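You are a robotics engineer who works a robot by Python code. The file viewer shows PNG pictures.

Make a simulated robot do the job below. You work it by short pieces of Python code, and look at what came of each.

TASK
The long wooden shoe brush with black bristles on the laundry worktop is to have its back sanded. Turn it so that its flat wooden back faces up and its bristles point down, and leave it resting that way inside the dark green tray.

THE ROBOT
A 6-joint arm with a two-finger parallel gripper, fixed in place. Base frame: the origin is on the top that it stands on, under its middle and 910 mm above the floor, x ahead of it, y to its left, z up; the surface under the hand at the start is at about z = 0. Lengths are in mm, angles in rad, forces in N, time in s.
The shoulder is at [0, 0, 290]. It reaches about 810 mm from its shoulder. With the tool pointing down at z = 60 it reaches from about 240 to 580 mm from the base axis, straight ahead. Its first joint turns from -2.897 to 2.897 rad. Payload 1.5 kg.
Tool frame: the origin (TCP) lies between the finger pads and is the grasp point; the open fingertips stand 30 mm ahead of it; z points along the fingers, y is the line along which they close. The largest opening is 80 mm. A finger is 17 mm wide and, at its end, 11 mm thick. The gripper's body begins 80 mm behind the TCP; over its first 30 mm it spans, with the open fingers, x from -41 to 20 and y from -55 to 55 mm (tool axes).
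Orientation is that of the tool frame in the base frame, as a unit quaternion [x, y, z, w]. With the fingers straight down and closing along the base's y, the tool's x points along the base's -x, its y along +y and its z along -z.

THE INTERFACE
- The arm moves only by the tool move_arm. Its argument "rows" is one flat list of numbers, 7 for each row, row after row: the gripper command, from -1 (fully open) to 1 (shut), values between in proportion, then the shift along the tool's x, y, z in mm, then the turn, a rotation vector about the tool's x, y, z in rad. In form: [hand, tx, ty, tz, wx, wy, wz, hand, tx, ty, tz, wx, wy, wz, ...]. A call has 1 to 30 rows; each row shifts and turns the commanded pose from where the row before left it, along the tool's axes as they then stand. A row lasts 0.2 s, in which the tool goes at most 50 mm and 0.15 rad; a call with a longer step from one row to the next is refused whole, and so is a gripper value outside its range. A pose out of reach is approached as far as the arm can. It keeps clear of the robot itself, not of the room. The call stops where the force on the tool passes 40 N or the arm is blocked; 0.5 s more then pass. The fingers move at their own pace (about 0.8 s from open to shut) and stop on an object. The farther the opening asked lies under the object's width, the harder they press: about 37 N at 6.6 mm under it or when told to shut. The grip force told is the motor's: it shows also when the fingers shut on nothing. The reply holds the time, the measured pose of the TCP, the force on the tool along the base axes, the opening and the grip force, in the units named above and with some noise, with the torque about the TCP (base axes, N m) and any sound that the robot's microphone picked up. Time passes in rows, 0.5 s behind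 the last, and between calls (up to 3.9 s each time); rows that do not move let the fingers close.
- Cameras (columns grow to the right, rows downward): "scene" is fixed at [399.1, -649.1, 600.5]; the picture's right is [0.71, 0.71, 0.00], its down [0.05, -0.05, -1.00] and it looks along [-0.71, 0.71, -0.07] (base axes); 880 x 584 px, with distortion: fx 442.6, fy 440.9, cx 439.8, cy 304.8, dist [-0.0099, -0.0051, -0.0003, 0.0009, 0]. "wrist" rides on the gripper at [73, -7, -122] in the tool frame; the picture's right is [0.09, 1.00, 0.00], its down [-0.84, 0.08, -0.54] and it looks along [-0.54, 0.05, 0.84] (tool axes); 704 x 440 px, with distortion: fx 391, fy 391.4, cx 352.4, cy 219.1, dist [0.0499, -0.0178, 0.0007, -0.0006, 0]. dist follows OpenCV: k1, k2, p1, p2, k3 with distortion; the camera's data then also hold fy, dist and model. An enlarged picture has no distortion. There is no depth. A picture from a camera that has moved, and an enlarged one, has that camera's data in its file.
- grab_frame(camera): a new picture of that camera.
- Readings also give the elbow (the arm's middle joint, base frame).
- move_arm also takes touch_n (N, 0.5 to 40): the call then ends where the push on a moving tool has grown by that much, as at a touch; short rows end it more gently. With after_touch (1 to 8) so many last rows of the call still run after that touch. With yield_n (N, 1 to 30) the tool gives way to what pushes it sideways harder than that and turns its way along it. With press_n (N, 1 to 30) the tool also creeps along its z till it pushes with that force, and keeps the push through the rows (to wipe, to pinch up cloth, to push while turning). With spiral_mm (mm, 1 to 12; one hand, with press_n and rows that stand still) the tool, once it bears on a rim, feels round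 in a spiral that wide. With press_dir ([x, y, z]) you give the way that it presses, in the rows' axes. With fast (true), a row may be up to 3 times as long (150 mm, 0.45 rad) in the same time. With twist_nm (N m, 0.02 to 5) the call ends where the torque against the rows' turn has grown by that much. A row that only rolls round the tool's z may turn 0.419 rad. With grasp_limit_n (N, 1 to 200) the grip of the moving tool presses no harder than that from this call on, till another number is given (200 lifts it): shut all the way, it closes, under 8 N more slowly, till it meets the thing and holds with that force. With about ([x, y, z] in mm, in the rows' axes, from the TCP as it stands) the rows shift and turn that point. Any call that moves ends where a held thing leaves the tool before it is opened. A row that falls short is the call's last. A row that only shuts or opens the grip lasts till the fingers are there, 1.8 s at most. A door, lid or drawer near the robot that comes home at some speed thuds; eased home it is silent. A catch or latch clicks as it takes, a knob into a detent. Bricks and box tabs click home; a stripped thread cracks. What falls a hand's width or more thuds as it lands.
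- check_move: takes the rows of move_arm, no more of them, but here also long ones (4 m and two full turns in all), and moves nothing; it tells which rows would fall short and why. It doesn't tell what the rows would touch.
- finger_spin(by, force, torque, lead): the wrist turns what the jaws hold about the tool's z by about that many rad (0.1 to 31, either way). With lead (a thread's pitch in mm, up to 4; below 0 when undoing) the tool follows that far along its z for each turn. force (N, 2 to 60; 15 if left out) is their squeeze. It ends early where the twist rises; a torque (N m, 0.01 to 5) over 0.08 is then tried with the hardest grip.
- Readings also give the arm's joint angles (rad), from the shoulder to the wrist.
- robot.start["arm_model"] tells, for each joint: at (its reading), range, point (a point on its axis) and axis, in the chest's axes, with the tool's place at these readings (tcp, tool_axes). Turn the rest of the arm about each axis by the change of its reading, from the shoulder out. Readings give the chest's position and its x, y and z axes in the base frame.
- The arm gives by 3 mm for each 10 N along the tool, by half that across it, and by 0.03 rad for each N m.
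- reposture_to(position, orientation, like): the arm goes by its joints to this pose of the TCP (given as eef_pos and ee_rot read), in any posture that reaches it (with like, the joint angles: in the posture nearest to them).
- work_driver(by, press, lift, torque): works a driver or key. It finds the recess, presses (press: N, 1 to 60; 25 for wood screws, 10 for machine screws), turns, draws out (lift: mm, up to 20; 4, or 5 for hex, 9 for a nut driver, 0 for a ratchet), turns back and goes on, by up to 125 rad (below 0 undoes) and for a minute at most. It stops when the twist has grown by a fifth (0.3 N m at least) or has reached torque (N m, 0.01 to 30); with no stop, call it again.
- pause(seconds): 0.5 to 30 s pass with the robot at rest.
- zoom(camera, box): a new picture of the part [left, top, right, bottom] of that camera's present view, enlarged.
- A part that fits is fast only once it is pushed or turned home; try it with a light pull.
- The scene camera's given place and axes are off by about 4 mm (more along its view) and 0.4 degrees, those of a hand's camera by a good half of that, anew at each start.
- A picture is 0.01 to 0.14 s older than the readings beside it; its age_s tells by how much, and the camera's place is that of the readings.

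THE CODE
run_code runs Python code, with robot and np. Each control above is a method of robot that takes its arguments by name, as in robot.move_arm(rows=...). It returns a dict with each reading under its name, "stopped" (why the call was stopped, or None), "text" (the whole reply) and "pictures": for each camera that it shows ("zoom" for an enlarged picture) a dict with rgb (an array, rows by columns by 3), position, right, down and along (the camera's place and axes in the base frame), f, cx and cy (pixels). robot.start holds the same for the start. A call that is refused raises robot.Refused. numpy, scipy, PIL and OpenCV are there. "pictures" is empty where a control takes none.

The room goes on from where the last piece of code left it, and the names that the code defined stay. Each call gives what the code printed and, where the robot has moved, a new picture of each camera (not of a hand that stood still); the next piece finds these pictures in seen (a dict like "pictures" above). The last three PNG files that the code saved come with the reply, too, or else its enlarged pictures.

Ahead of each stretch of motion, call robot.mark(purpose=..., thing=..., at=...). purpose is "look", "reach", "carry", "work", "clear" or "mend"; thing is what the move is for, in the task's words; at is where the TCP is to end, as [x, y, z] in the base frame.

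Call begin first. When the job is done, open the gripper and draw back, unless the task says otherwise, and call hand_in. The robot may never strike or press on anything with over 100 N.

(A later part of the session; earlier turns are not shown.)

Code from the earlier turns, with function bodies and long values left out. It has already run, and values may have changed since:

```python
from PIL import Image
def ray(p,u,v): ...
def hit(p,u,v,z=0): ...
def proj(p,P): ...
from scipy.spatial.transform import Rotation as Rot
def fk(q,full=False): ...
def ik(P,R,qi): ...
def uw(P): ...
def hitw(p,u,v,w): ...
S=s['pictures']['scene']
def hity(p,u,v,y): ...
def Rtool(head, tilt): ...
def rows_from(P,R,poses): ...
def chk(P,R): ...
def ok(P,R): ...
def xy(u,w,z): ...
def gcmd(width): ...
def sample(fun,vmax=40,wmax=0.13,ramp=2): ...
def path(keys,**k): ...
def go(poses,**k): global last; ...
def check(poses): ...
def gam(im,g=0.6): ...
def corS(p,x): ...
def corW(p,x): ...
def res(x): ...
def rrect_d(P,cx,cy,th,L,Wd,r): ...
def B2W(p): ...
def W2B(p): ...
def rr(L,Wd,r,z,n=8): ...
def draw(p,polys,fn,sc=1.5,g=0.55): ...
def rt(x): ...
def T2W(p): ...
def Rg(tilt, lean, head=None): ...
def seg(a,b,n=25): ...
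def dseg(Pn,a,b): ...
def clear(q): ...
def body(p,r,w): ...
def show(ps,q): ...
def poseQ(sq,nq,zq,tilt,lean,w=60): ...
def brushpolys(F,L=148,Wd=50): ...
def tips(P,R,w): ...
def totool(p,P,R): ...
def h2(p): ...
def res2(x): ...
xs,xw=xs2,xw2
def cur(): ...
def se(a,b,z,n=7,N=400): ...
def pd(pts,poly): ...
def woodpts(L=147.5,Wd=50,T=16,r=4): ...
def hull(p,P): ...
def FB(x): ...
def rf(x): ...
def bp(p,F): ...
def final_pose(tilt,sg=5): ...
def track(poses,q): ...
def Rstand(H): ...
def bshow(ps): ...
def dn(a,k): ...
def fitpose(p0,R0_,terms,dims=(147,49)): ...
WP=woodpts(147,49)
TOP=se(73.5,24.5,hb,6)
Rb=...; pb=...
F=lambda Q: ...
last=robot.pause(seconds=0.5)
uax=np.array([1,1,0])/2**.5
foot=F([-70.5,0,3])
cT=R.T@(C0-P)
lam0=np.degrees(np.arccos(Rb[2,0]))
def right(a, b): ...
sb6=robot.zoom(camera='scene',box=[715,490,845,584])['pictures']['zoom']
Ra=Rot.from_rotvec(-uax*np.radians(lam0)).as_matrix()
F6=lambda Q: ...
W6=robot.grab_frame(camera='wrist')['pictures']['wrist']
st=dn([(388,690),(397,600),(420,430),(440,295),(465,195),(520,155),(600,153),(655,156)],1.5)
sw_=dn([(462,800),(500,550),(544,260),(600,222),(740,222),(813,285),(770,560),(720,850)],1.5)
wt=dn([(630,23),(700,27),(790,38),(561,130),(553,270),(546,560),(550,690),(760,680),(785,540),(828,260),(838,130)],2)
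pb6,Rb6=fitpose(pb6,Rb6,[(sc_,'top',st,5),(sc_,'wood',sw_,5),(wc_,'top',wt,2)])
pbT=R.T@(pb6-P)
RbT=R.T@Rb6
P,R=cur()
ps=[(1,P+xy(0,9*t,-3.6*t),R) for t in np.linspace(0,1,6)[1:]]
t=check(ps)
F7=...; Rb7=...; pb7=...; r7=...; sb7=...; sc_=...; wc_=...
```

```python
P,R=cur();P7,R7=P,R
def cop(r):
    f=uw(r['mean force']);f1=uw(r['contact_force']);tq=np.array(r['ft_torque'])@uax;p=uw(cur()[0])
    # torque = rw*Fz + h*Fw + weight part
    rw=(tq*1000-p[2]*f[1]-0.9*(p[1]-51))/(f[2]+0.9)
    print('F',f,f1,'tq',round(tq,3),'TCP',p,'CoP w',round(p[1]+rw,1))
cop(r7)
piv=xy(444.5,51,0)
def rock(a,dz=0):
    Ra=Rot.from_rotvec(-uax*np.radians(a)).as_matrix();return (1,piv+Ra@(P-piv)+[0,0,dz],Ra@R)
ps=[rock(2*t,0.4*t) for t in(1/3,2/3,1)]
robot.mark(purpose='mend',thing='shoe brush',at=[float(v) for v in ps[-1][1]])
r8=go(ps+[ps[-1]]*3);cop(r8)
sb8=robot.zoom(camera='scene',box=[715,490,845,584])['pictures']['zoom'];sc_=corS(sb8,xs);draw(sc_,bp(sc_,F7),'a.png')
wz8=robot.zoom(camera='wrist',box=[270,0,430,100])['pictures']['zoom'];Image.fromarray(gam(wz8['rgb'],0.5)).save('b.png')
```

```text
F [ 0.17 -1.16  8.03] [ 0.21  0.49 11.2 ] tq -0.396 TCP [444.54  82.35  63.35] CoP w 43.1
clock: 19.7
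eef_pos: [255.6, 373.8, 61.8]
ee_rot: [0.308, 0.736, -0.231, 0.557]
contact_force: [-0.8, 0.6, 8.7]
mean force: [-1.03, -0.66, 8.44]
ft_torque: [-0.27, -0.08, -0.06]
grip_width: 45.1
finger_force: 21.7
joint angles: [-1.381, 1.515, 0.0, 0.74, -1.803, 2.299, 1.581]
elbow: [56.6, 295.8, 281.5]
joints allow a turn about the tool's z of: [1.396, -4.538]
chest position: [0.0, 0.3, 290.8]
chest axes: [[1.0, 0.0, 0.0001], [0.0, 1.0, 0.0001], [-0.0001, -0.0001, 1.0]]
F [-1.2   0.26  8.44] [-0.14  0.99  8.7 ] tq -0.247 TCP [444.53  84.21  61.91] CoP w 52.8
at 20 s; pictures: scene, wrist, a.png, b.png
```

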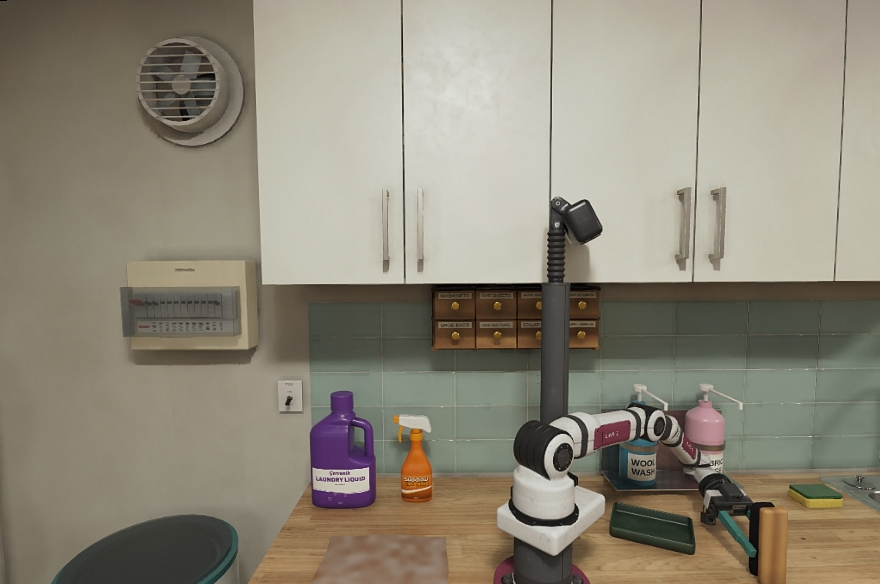

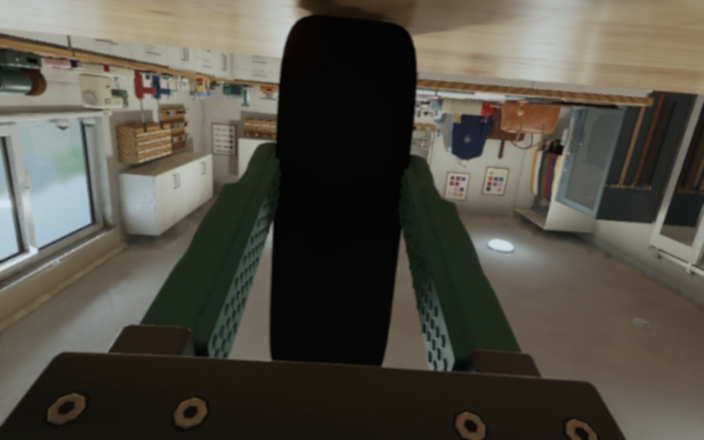

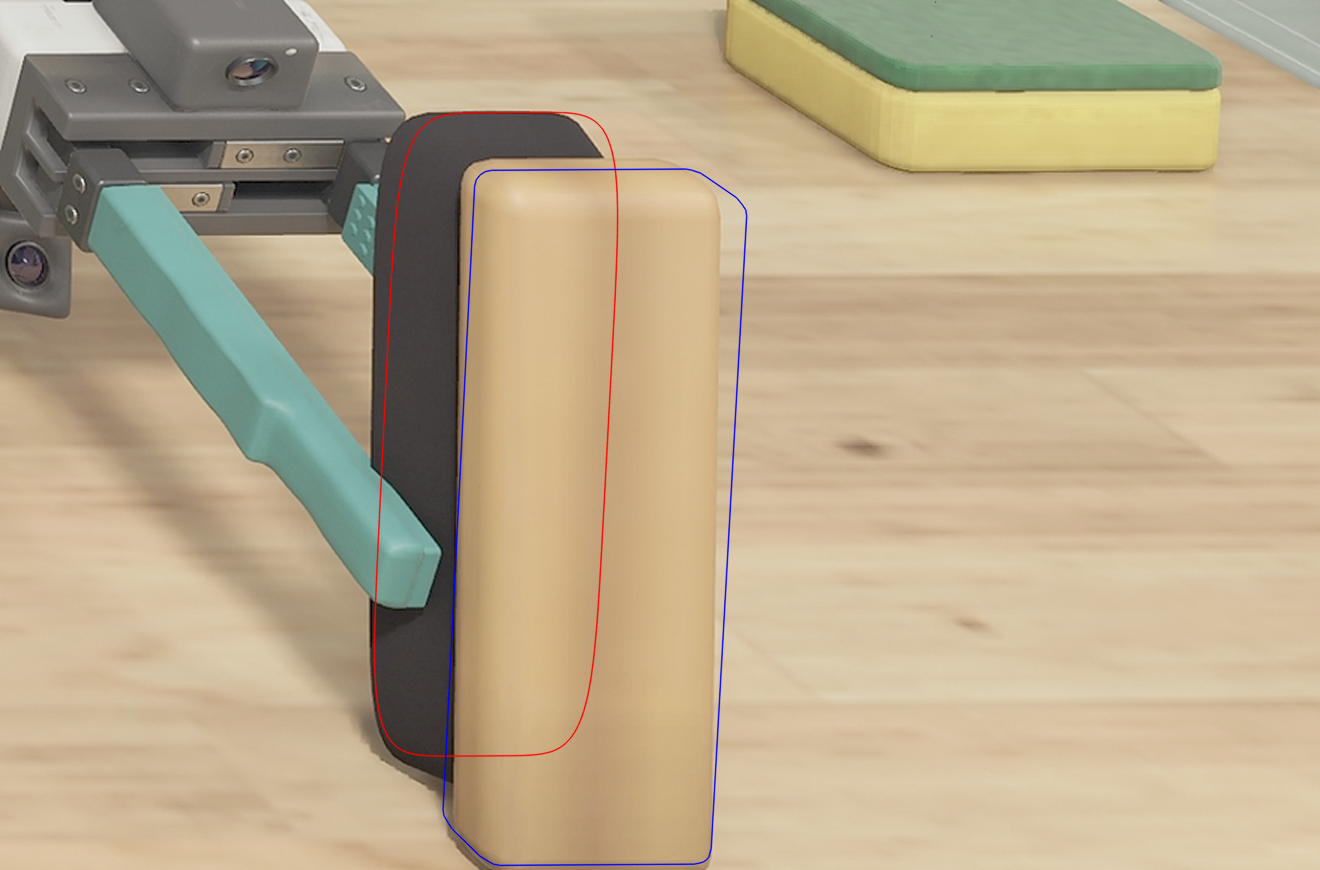

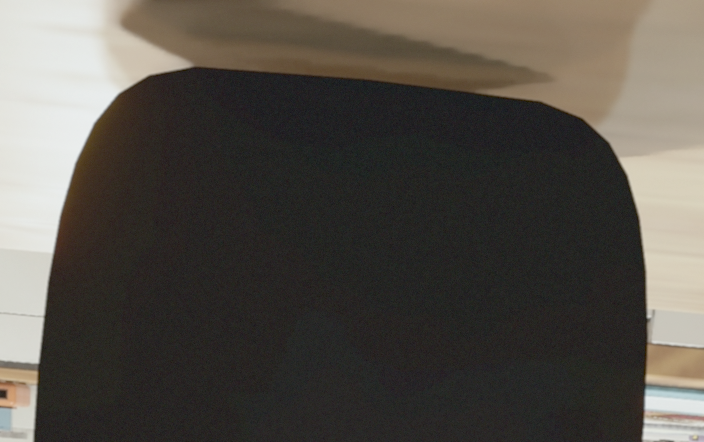

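```python
P,R=cur()
ps=[(1,P+xy(0,5*t,-1.9*t),R) for t in np.linspace(0,1,5)[1:]]
t=check(ps);print(t)
if 'every row' in t:
    robot.mark(purpose='mend',thing='shoe brush',at=[float(v) for v in ps[-1][1]])
    r9=go(ps+[ps[-1]]*3);cop(r9)
    sb9=robot.zoom(camera='scene',box=[715,490,845,584])['pictures']['zoom'];sc_=corS(sb9,xs)
    def Fl(a):
        Ra=Rot.from_rotvec(-uax*np.radians(a)).as_matrix();return lambda Q:(F7(Q)-piv)@Ra.T+piv
    draw(sc_,bp(sc_,Fl(7.7)),'a.png')
    wz9=robot.zoom(camera='wrist',box=[270,0,430,100])['pictures']['zoom'];Image.fromarray(gam(wz9['rgb'],0.5)).save('b.png')
```

```text
every row is in reach
clock: 21.2
eef_pos: [250.0, 377.8, 60.8]
ee_rot: [0.306, 0.736, -0.229, 0.56]
contact_force: [-0.5, 0.8, 8.7]
mean force: [-0.18, 0.19, 8.46]
ft_torque: [-0.26, -0.19, 0.02]
grip_width: 45.1
finger_force: 21.9
joint angles: [-1.389, 1.536, 0.0, 0.703, -1.82, 2.323, 1.557]
elbow: [52.8, 294.5, 272.0]
joints allow a turn about the tool's z of: [1.396, -4.538]
chest position: [0.0, 0.3, 290.8]
chest axes: [[1.0, 0.0, 0.0001], [0.0, 1.0, 0.0001], [-0.0001, -0.0001, 1.0]]
F [0.01 0.26 8.46] [0.21 0.92 8.7 ] tq -0.318 TCP [443.92  89.92  60.34] CoP w 50.5
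at 21 s; pictures: scene, wrist, a.png, b.png
```

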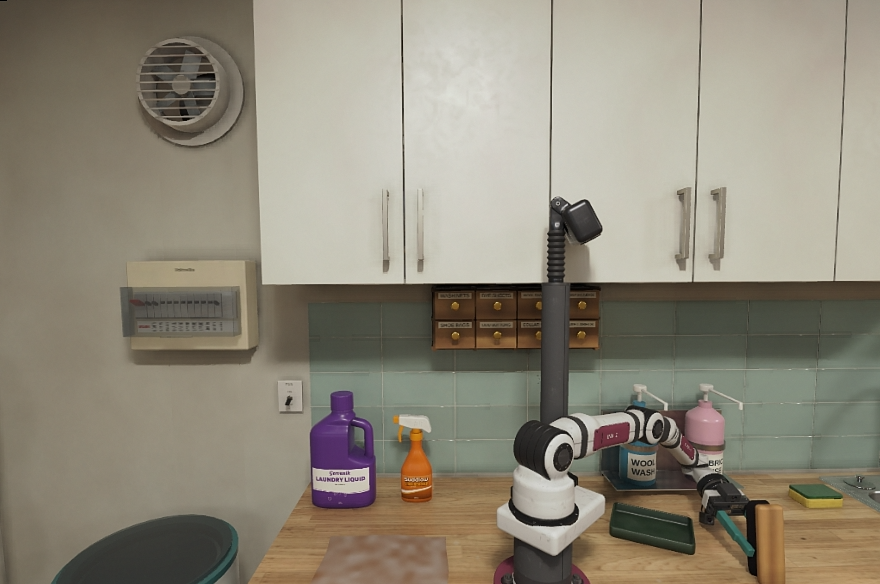

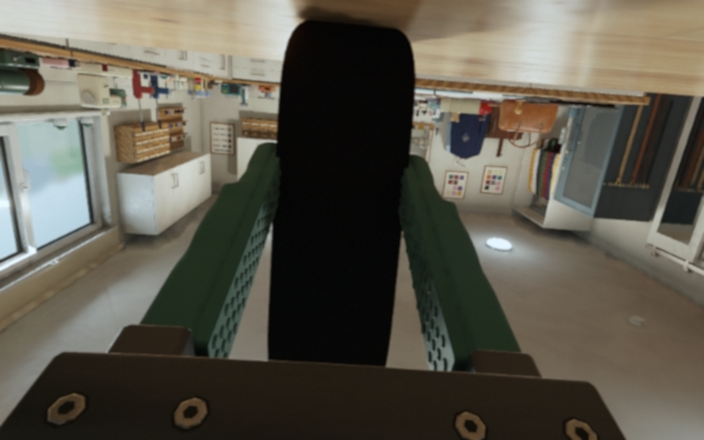

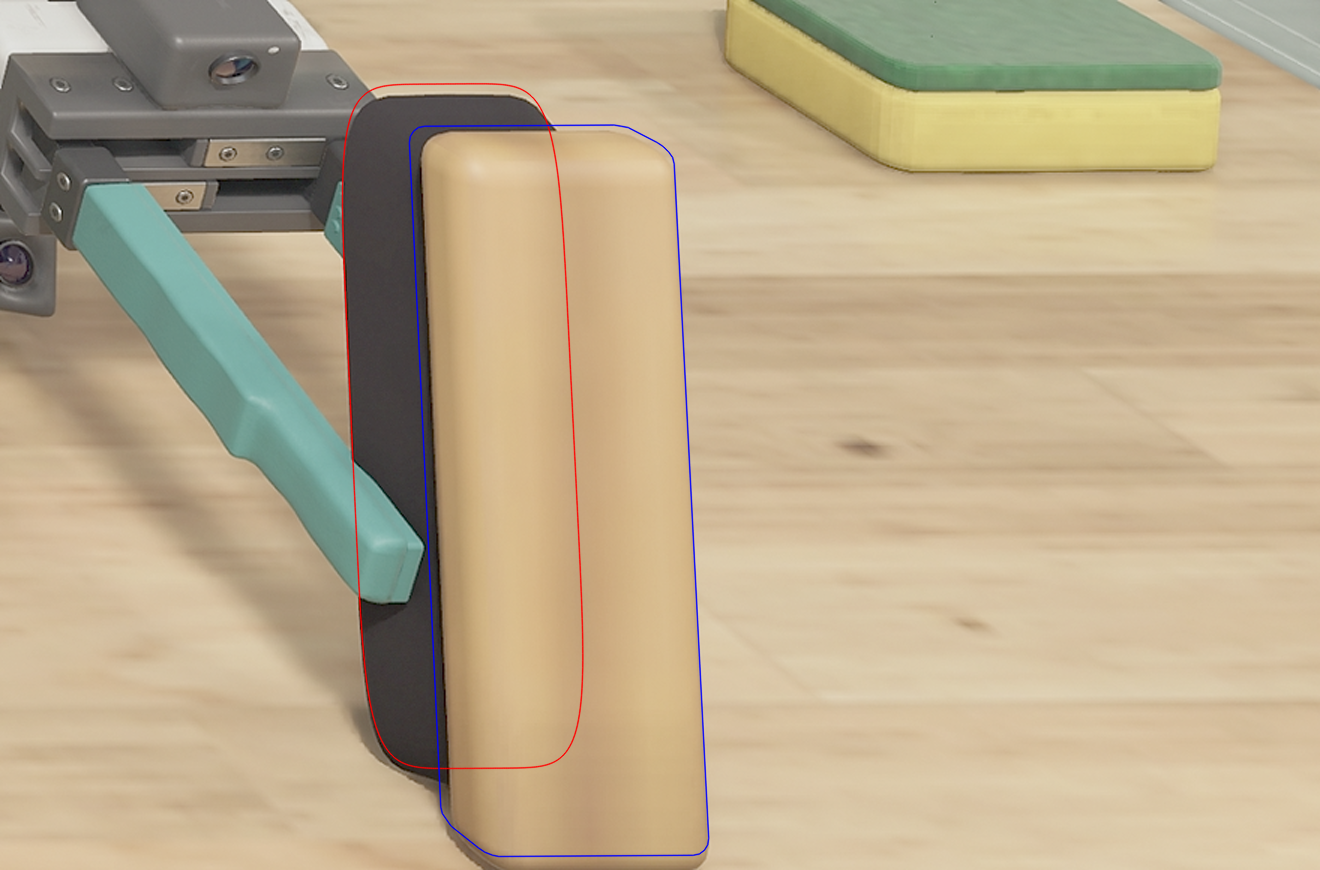

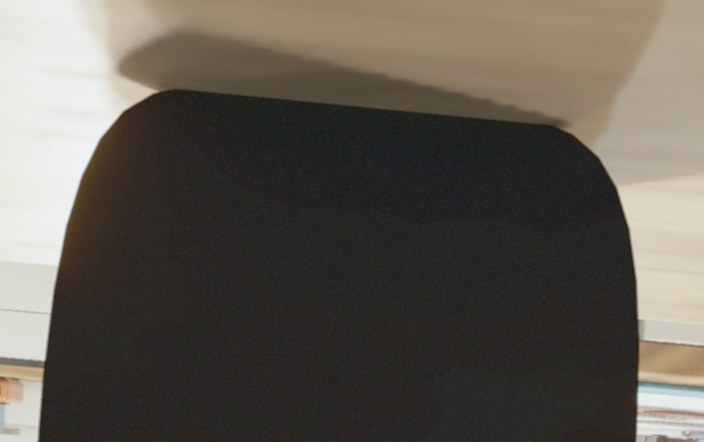

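```python
P,R=cur()
ps=[(1,P+xy(0,4*t,-1.9*t),R) for t in np.linspace(0,1,4)[1:]]
t=check(ps);print(t)
if 'every row' in t:
    robot.mark(purpose='mend',thing='shoe brush',at=[float(v) for v in ps[-1][1]])
    r10=go(ps+[ps[-1]]*3);cop(r10)
    sb10=robot.zoom(camera='scene',box=[715,490,845,584])['pictures']['zoom'];sc_=corS(sb10,xs)
    draw(sc_,bp(sc_,Fl(11.8)),'a.png')
    wz10=robot.zoom(camera='wrist',box=[270,0,430,100])['pictures']['zoom'];Image.fromarray(gam(wz10['rgb'],0.5)).save('b.png')
```

```text
every row is in reach
clock: 22.5
eef_pos: [247.8, 379.7, 57.9]
ee_rot: [0.307, 0.736, -0.231, 0.558]
contact_force: [0.6, -1.2, 5.7]
mean force: [-0.14, -1.0, 5.65]
ft_torque: [-0.25, -0.17, -0.06]
grip_width: 45.1
finger_force: 21.2
joint angles: [-1.395, 1.56, 0.0, 0.653, -1.841, 2.356, 1.515]
elbow: [53.0, 296.9, 260.5]
joints allow a turn about the tool's z of: [1.396, -4.538]
chest position: [0.0, 0.3, 290.8]
chest axes: [[1.0, 0.0, 0.0001], [0.0, 1.0, 0.0001], [-0.0001, -0.0001, 1.0]]
F [-0.81 -0.61  5.65] [-0.42 -1.27  5.7 ] tq -0.297 TCP [443.99  93.7   58.16] CoP w 47.9
at 23 s; pictures: scene, wrist, a.png, b.png
```

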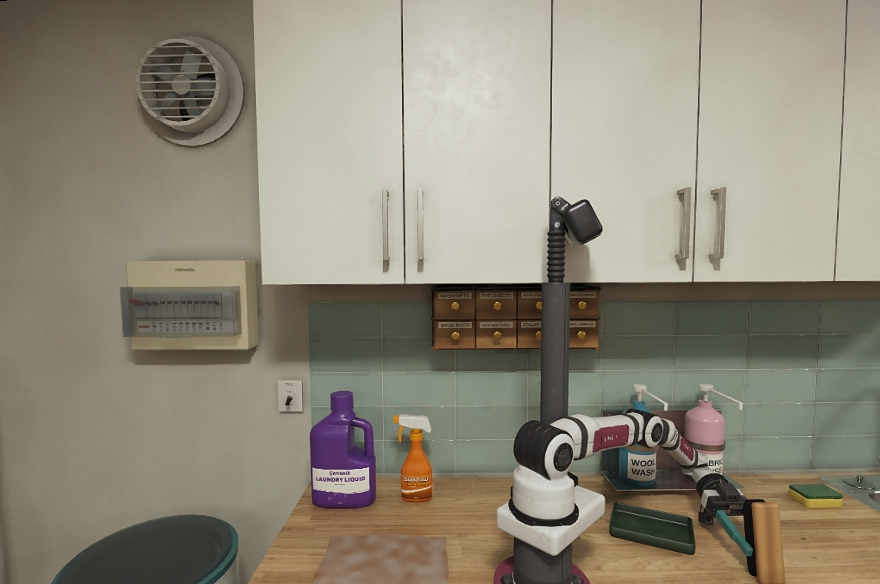

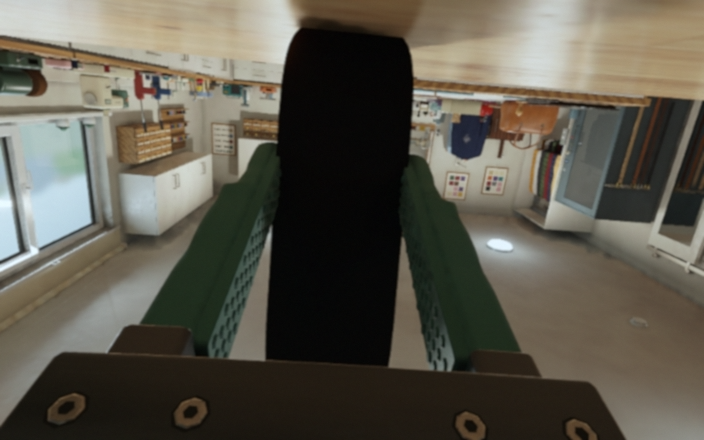

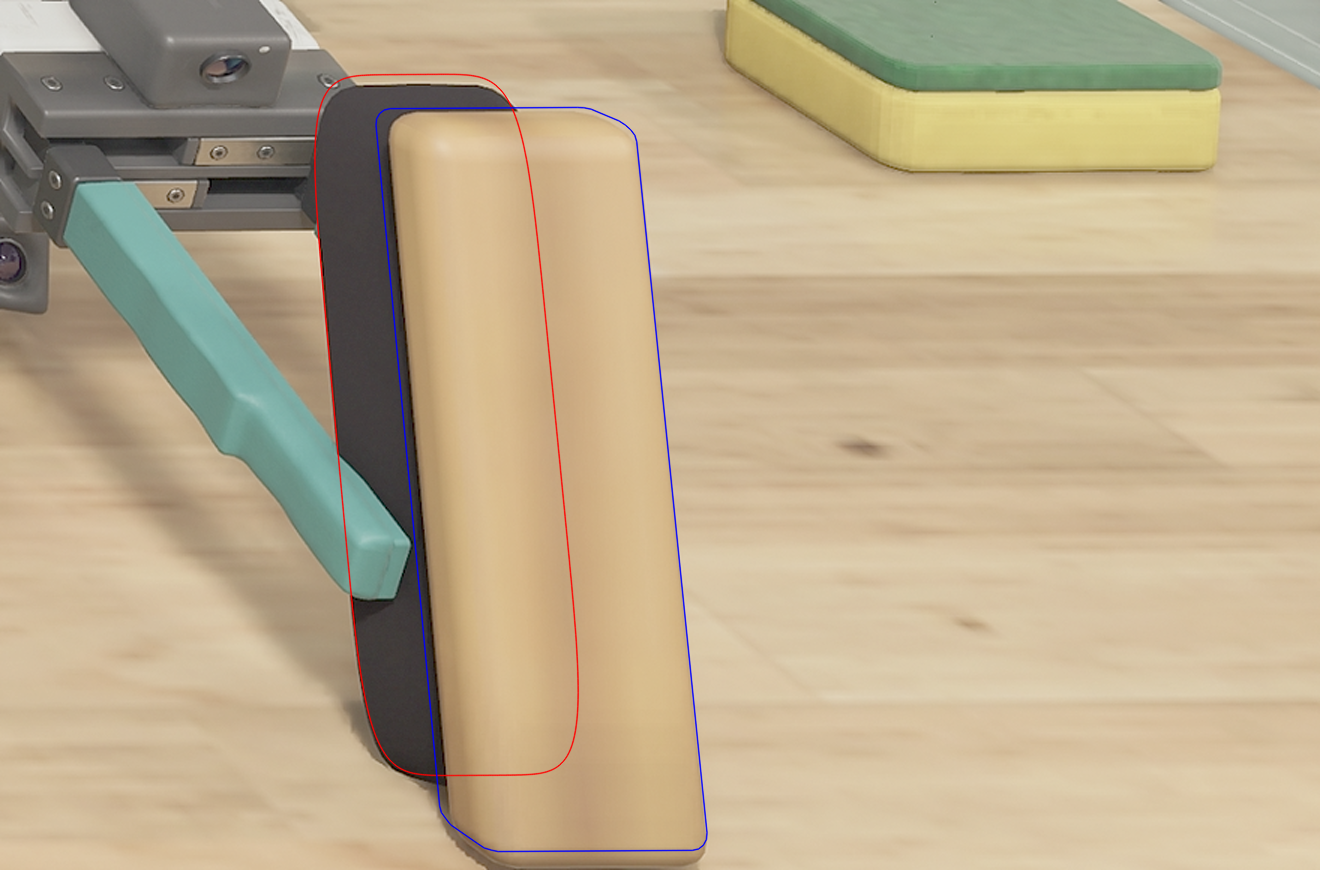

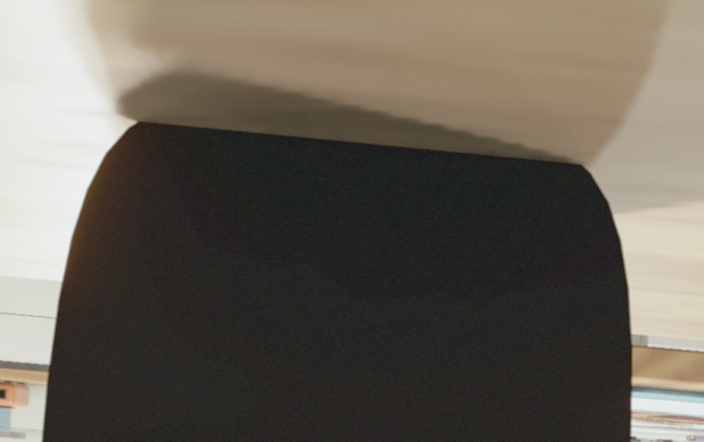

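```python
from scipy.ndimage import map_coordinates, gaussian_filter
def edge(img,a,b,half=6,n=60,mode='grad'):
    a=np.array(a,float);b=np.array(b,float);d=(b-a)/np.linalg.norm(b-a);nr=np.array([-d[1],d[0]]);o=np.arange(-half,half+.01,.1);out=[]
    for t in np.linspace(0,1,n):
        c=a+(b-a)*t
        v=np.mean([map_coordinates(img,[(c+k*d)[1]+o*nr[1],(c+k*d)[0]+o*nr[0]],order=3,mode='nearest') for k in(-2,0,2)],0)
        i=np.argmax(abs(np.gradient(v))) if mode=='grad' else np.argmin(v)
        out.append(c+o[i]*nr)
    out=np.array(out);k=np.ones(len(out),bool)
    for _ in range(4):
        m=out[k].mean(0);dd=np.linalg.svd(out[k]-m)[2];e=(out-m)@dd[1];k=abs(e)<max(2.5*np.median(abs(e))*1.5,.15)
    return m-200*dd[0],m+200*dd[0],np.std(e[k])
def plane(cam,a,b): n=np.cross(ray(cam,*a),ray(cam,*b));return n/np.linalg.norm(n)
def leanw(n): n=uw(n);return np.degrees(np.arctan(-n[2]/n[1]))
def lean_of(sb,guess):
    cam=corS(sb,xs);im=sb['rgb'].astype(float);Fg=Fl(guess)
    a,b=proj(cam,Fg([[-55,-23.5,11],[55,-23.5,11]]));a2,b2=proj(cam,Fg([[-55,23.5,11],[55,23.5,11]]))
    if a2[0]<a[0]:a,b=a2,b2
    e=edge(gaussian_filter(im[...,0],1),a,b,half=8)
    return round(leanw(plane(cam,e[0],e[1])),2),round(e[2],2)
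for sbx,g in((sb7,.6),(sb8,2.7),(sb9,7.7),(sb10,11.7)):print(lean_of(sbx,g))
zt=robot.zoom(camera='scene',box=[680,0,880,290])['pictures']['zoom'];cam=corS(zt,xs);g_=gaussian_filter(zt['rgb'].astype(float).mean(2),1)
Sc=corS(S,xs)
def conv(cam,px): return proj(cam,Sc['position']+1000*ray(Sc,*px))[0]
for a,b in(((847,15),(835,275)),((701,15),(694,265))):
    e=edge(g_,conv(cam,a),conv(cam,b),mode='min');print('cupboard gap',leanw(plane(cam,e[0],e[1])),e[2])
zt=robot.zoom(camera='scene',box=[720,300,880,470])['pictures']['zoom'];cam=corS(zt,xs);g_=gaussian_filter(zt['rgb'].astype(float).mean(2),1)
for a,b in(((820,308),(813,462)),):
    e=edge(g_,conv(cam,a),conv(cam,b),half=8,mode='min');print('tile joint',leanw(plane(cam,e[0],e[1])),e[2])
```

```text
(np.float64(0.7), np.float64(0.1))
(np.float64(2.83), np.float64(0.14))
(np.float64(7.54), np.float64(0.09))
(np.float64(11.51), np.float64(0.06))
cupboard gap 0.006079908439592149 0.05204562842493767
cupboard gap -0.022178459217120507 0.04655946306033537
tile joint 0.12752714670974785 0.1726821815692828
at 23 s; pictures: 107_zoom.png, 108_zoom.png
```

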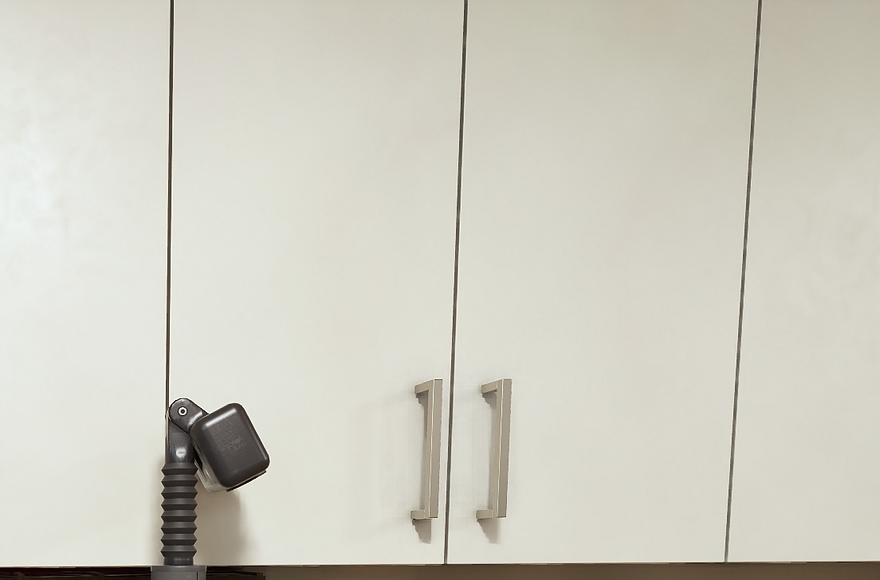

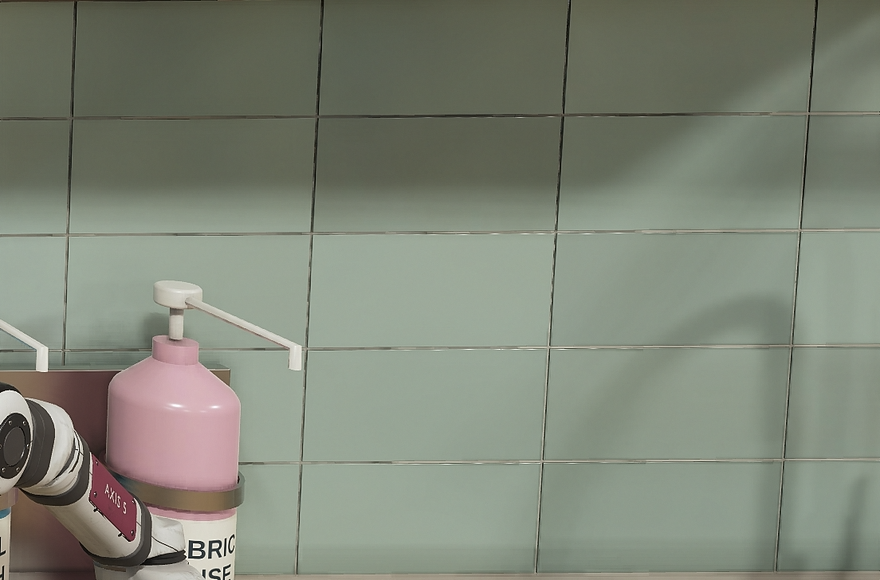

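```python
P,R=cur()
ps=[rock(-11.2*t,0.4*t) for t in(0.1,0.3,0.55,0.78,0.93,1)]
robot.mark(purpose='mend',thing='shoe brush',at=[float(v) for v in ps[-1][1]])
r11=go(ps+[ps[-1]]*2);cop(r11)
sb11=robot.zoom(camera='scene',box=[715,490,845,584])['pictures']['zoom'];sc_=corS(sb11,xs)
draw(sc_,bp(sc_,Fl(0)),'a.png');print(lean_of(sb11,0))
```

```text
clock: 24.2
eef_pos: [255.0, 372.6, 64.0]
ee_rot: [0.327, 0.788, -0.198, 0.482]
contact_force: [-1.8, 1.8, 4.5]
mean force: [-1.77, 1.56, 4.71]
ft_torque: [-0.03, 0.04, -0.03]
grip_width: 45.1
finger_force: 21.4
joint angles: [-1.353, 1.328, 0.0, 0.976, -1.501, 1.979, 1.817]
elbow: [63.5, 293.0, 332.7]
joints allow a turn about the tool's z of: [1.047, -4.712]
chest position: [0.0, 0.3, 290.8]
chest axes: [[1.0, 0.0, 0.0], [0.0, 1.0, 0.0001], [0.0, -0.0001, 1.0]]
F [-0.15  2.35  4.71] [0.   2.55 4.5 ] tq 0.007 TCP [444.12  83.12  64.46] CoP w 52.2
(np.float64(1.65), np.float64(0.12))
at 24 s; pictures: scene, wrist, a.png
```

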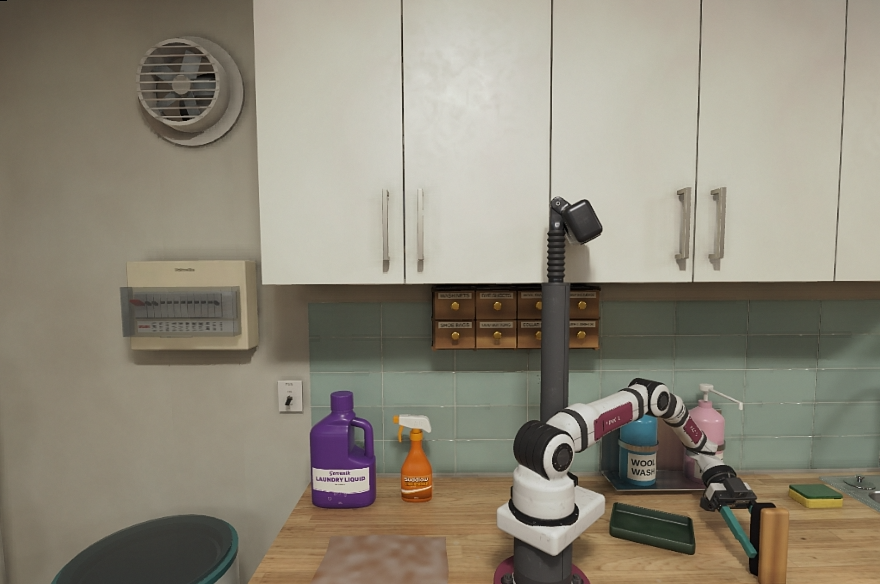

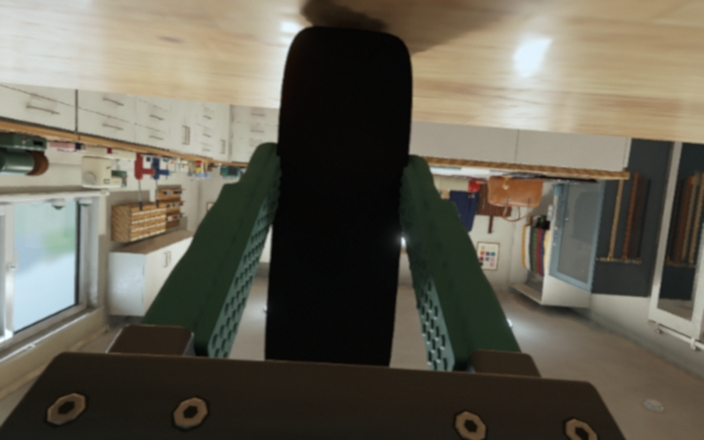

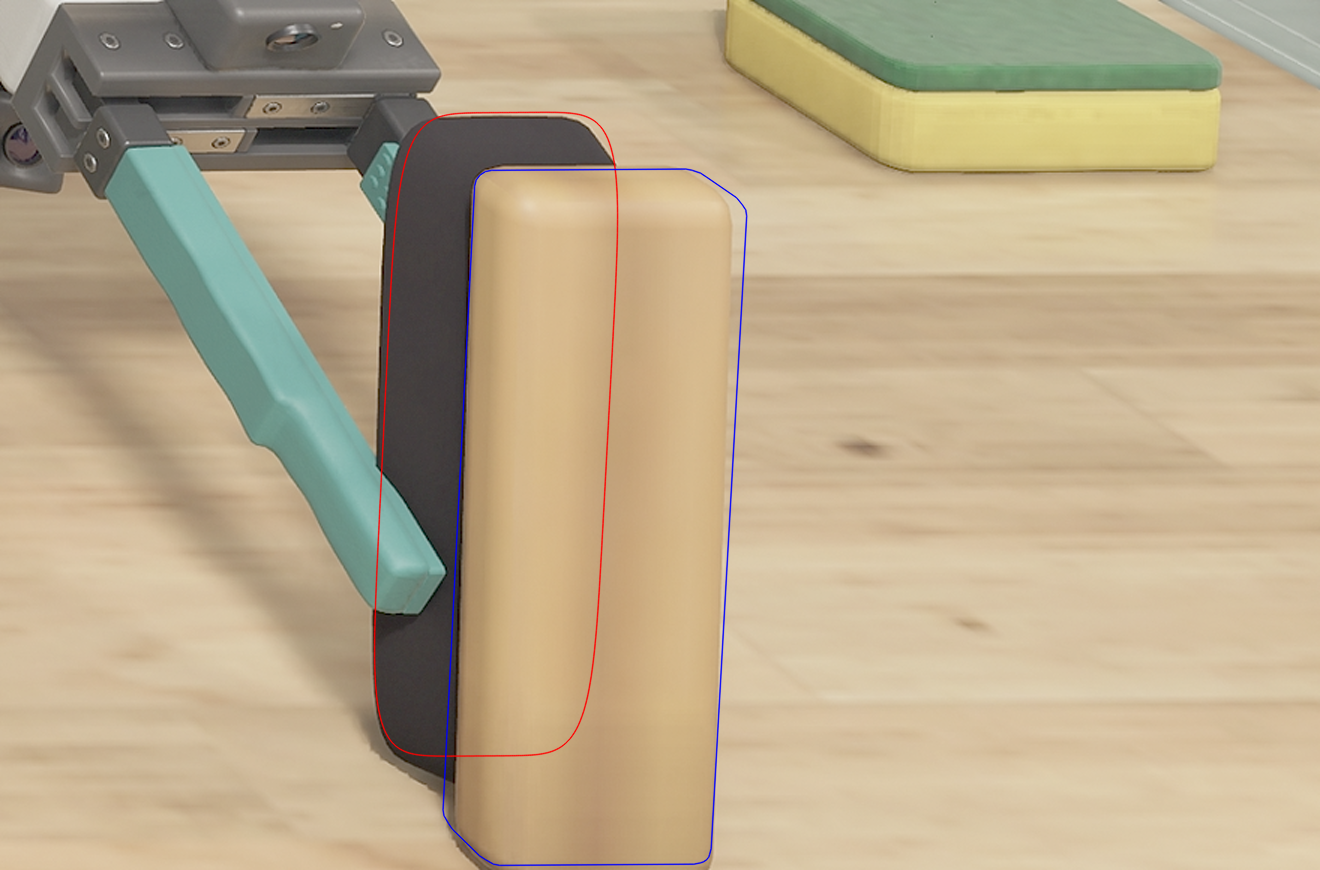

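```python
P,R=cur()
ps=[rock(-1.7*t,0.55*t) for t in(0.5,1)]
r12=go(ps+[ps[-1]]*2);cop(r12)
sb12=robot.zoom(camera='scene',box=[715,490,845,584])['pictures']['zoom'];sc_=corS(sb12,xs)
draw(sc_,bp(sc_,Fl(0)),'a.png');print(lean_of(sb12,0))
```

```text
clock: 25.1
eef_pos: [257.4, 370.0, 65.7]
ee_rot: [0.332, 0.795, -0.194, 0.469]
contact_force: [0.6, 0.3, 0.5]
mean force: [-0.37, 0.73, 1.07]
ft_torque: [0.0, -0.04, -0.01]
grip_width: 45.1
finger_force: 21.2
joint angles: [-1.342, 1.295, 0.0, 1.021, -1.461, 1.925, 1.848]
elbow: [64.8, 289.6, 343.1]
joints allow a turn about the tool's z of: [1.047, -4.712]
chest position: [0.0, 0.3, 290.8]
chest axes: [[1.0, 0.0, 0.0], [0.0, 1.0, 0.0], [0.0, 0.0, 1.0]]
F [0.25 0.78 1.07] [ 0.64 -0.21  0.5 ] tq -0.028 TCP [444.02  79.58  65.83] CoP w 26.2
(np.float64(-0.15), np.float64(0.1))
at 25 s; pictures: scene, wrist, a.png
```

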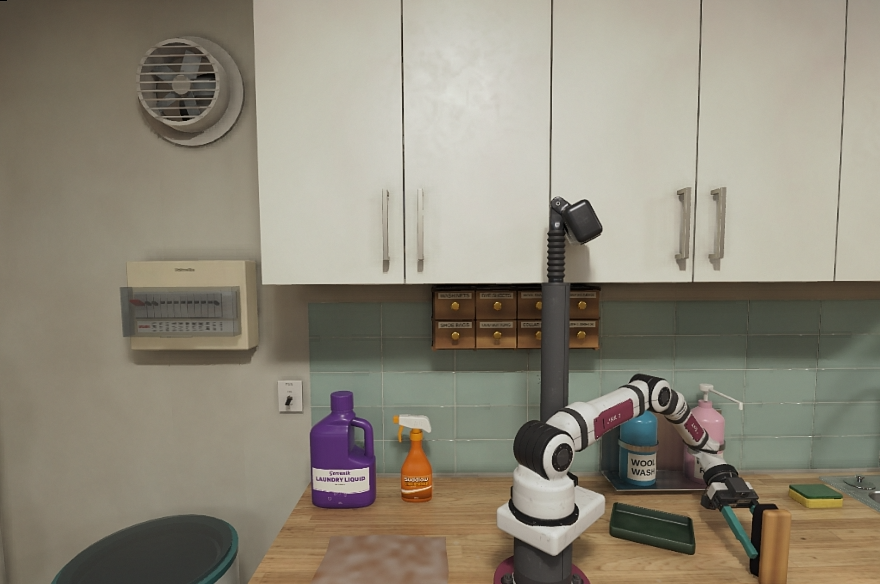

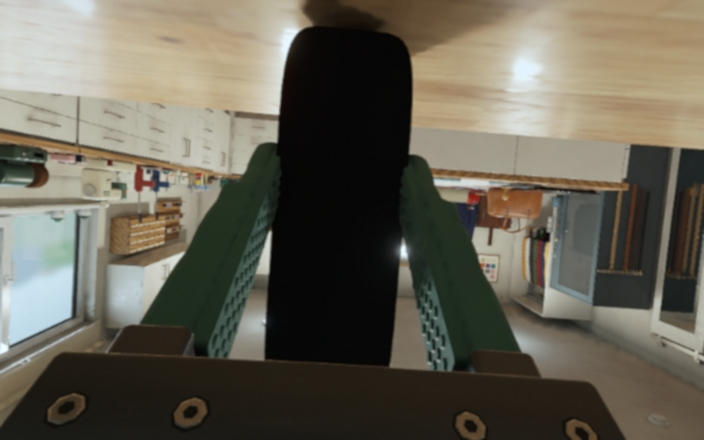

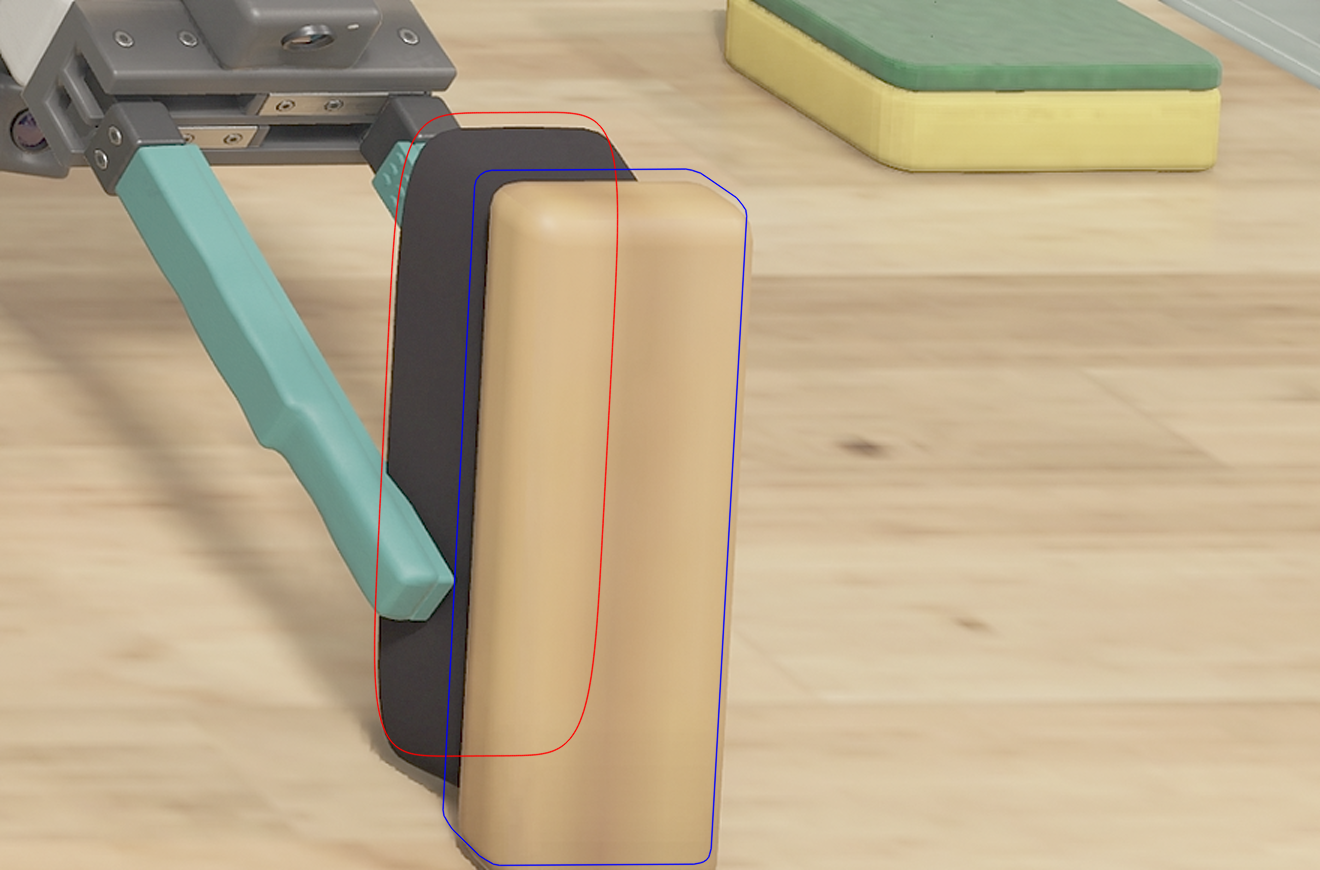

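```python
P,R=cur()
robot.mark(purpose='clear',thing='shoe brush',at=[float(v) for v in P])
r13=go([(gcmd(50),P,R),(gcmd(60),P,R)])
sb13=robot.zoom(camera='scene',box=[715,490,845,584])['pictures']['zoom'];sc_=corS(sb13,xs)
draw(sc_,bp(sc_,Fl(0)),'a.png');print(lean_of(sb13,0))
```

```text
clock: 26.3
eef_pos: [257.2, 370.1, 65.7]
ee_rot: [0.332, 0.795, -0.194, 0.469]
contact_force: [-0.1, -0.1, 0.9]
mean force: [-0.26, 0.14, 0.45]
ft_torque: [0.03, -0.01, 0.0]
grip_width: 60.5
finger_force: 0.1
joint angles: [-1.342, 1.295, 0.0, 1.021, -1.461, 1.927, 1.848]
elbow: [64.8, 289.6, 343.1]
joints allow a turn about the tool's z of: [1.047, -4.712]
chest position: [0.0, 0.3, 290.8]
chest axes: [[1.0, 0.0, 0.0], [0.0, 1.0, 0.0], [0.0, 0.0, 1.0]]
(np.float64(-1.61), np.float64(4.71))
at 26 s; pictures: scene, wrist, a.png
```

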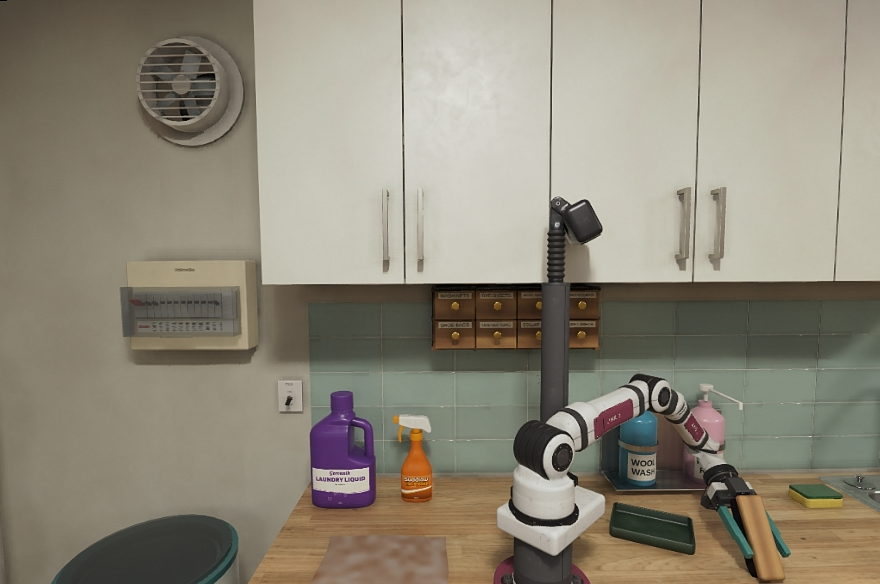

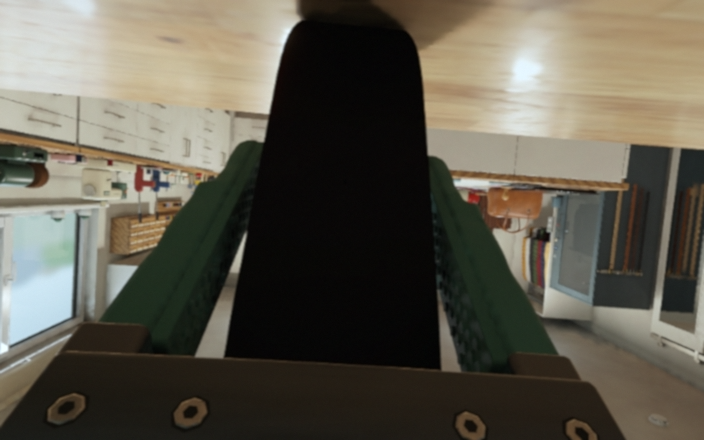

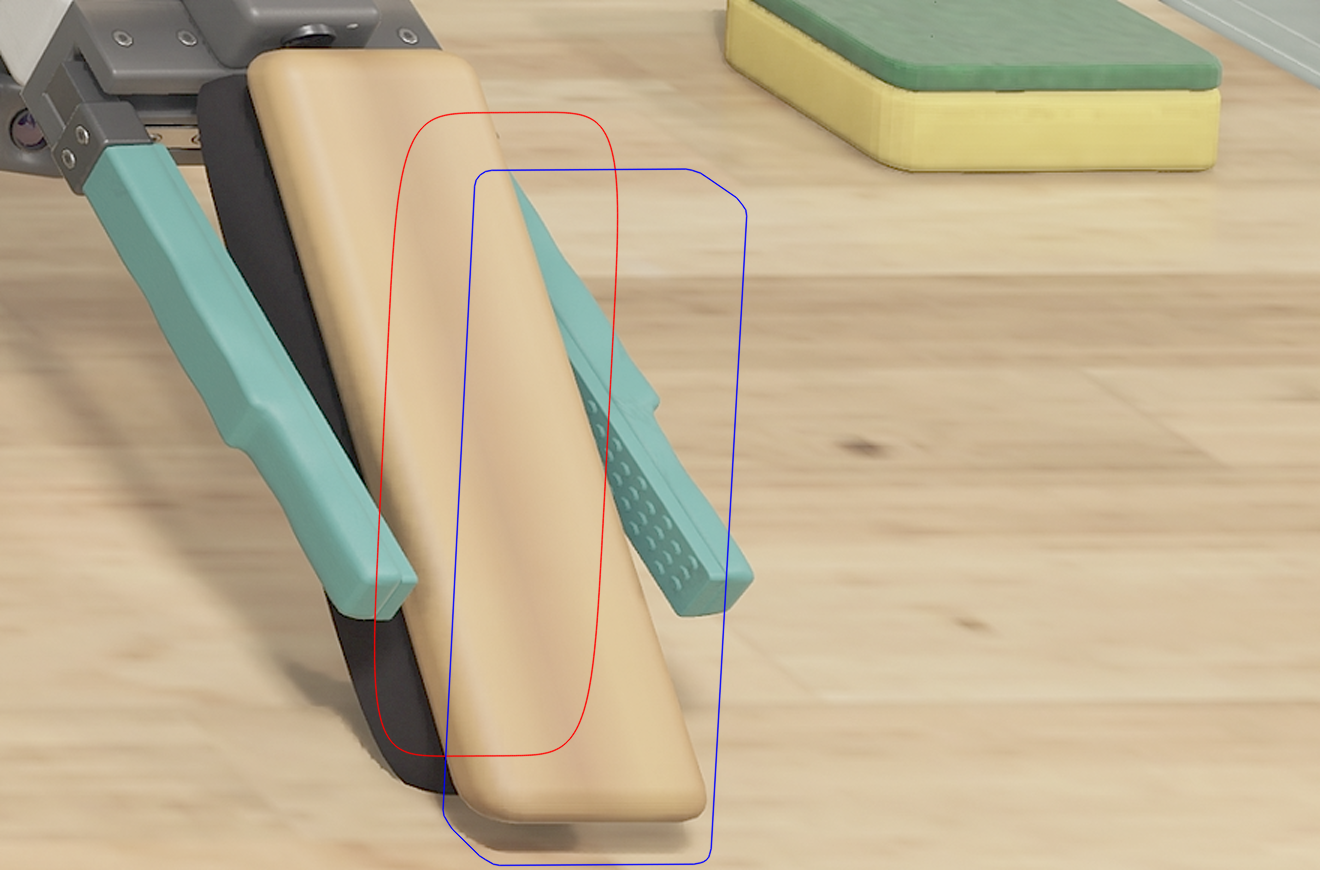

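```python
W13=seen['wrist'];wc_=corW(W13,xw)
sb14=robot.zoom(camera='scene',box=[700,480,830,584])['pictures']['zoom']
sb15=robot.zoom(camera='scene',box=[712,478,772,518])['pictures']['zoom']
sc_=corS(sb13,xs)
st=dn([(198,110),(205,170),(225,245),(330,605),(360,710),(385,765)],1.5)
sw_=dn([(249,75),(290,215),(350,425),(440,740),(350,50),(440,50),(480,85),(560,335),(650,620),(703,790),(600,822),(520,823)],1.5)
wt=np.array([(275,85),(262,150),(243,250),(228,340),(425,100),(433,220),(439,340)],float)
Ra=Rot.from_rotvec(-uax*np.radians(33)).as_matrix();pv2=xy(444,70,0)
pb13,Rb13=fitpose(pv2+Ra@(pb7-pv2),Ra@Rb7,[(sc_,'top',st,5),(sc_,'wood',sw_,5),(wc_,'top',wt,2)],dims=(147,48.5))
F13=lambda Q:np.array(Q)@Rb13.T+pb13
P,R=cur()
c14=corS(sb14,xs);draw(c14,bp(c14,F13)+tips(P,R,60),'a.png')
c15=corS(sb15,xs)
draw(c15,[(P+np.array([[-20,-40,-80],[-20,40,-80],[20,40,-80],[20,-40,-80]])@R.T,(255,255,0)),(P+np.array([[-20,-15,-80],[-20,15,-80],[-41,15,-80],[-41,-15,-80]])@R.T,(0,255,0))],'b.png')
print('axis',uw(Rb13[:,0]),np.degrees(np.arcsin(Rb13[2,0])))
for n,Q in dict(Nb=[-68,0,36],Nw=[-73.5,0,15],Fb=[68,0,36],Fw=[73.5,0,15],Fback=[73.5,0,0]).items():print(n,uw(F13(Q)),R.T@(F13(Q)-P))
```

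```text
[ 0.11 -0.24 -0.16  0.26 -0.13 -0.07  0.03  0.19  0.07 -0.12 -1.09 -1.17
  0.07 -0.07 -0.09 -0.01 -0.93 -0.9  -0.08  0.35  0.34 -0.29 -0.06  0.32
 -0.03]
axis [0.   0.53 0.85] 57.886287685433615
Nb [442.6   69.73  -1.13] [53.78 -1.35 41.16]
Nw [445.05  49.14   5.29] [38.2   1.2  56.05]
Fb [442.95 142.03 114.06] [-11.92  -0.95 -77.91]
Fw [445.43 127.28 129.8 ] [-32.83   1.63 -72.65]
Fback [447.19 114.66 137.72] [-45.86   3.47 -65.45]
at 26 s; pictures: a.png, b.png
```

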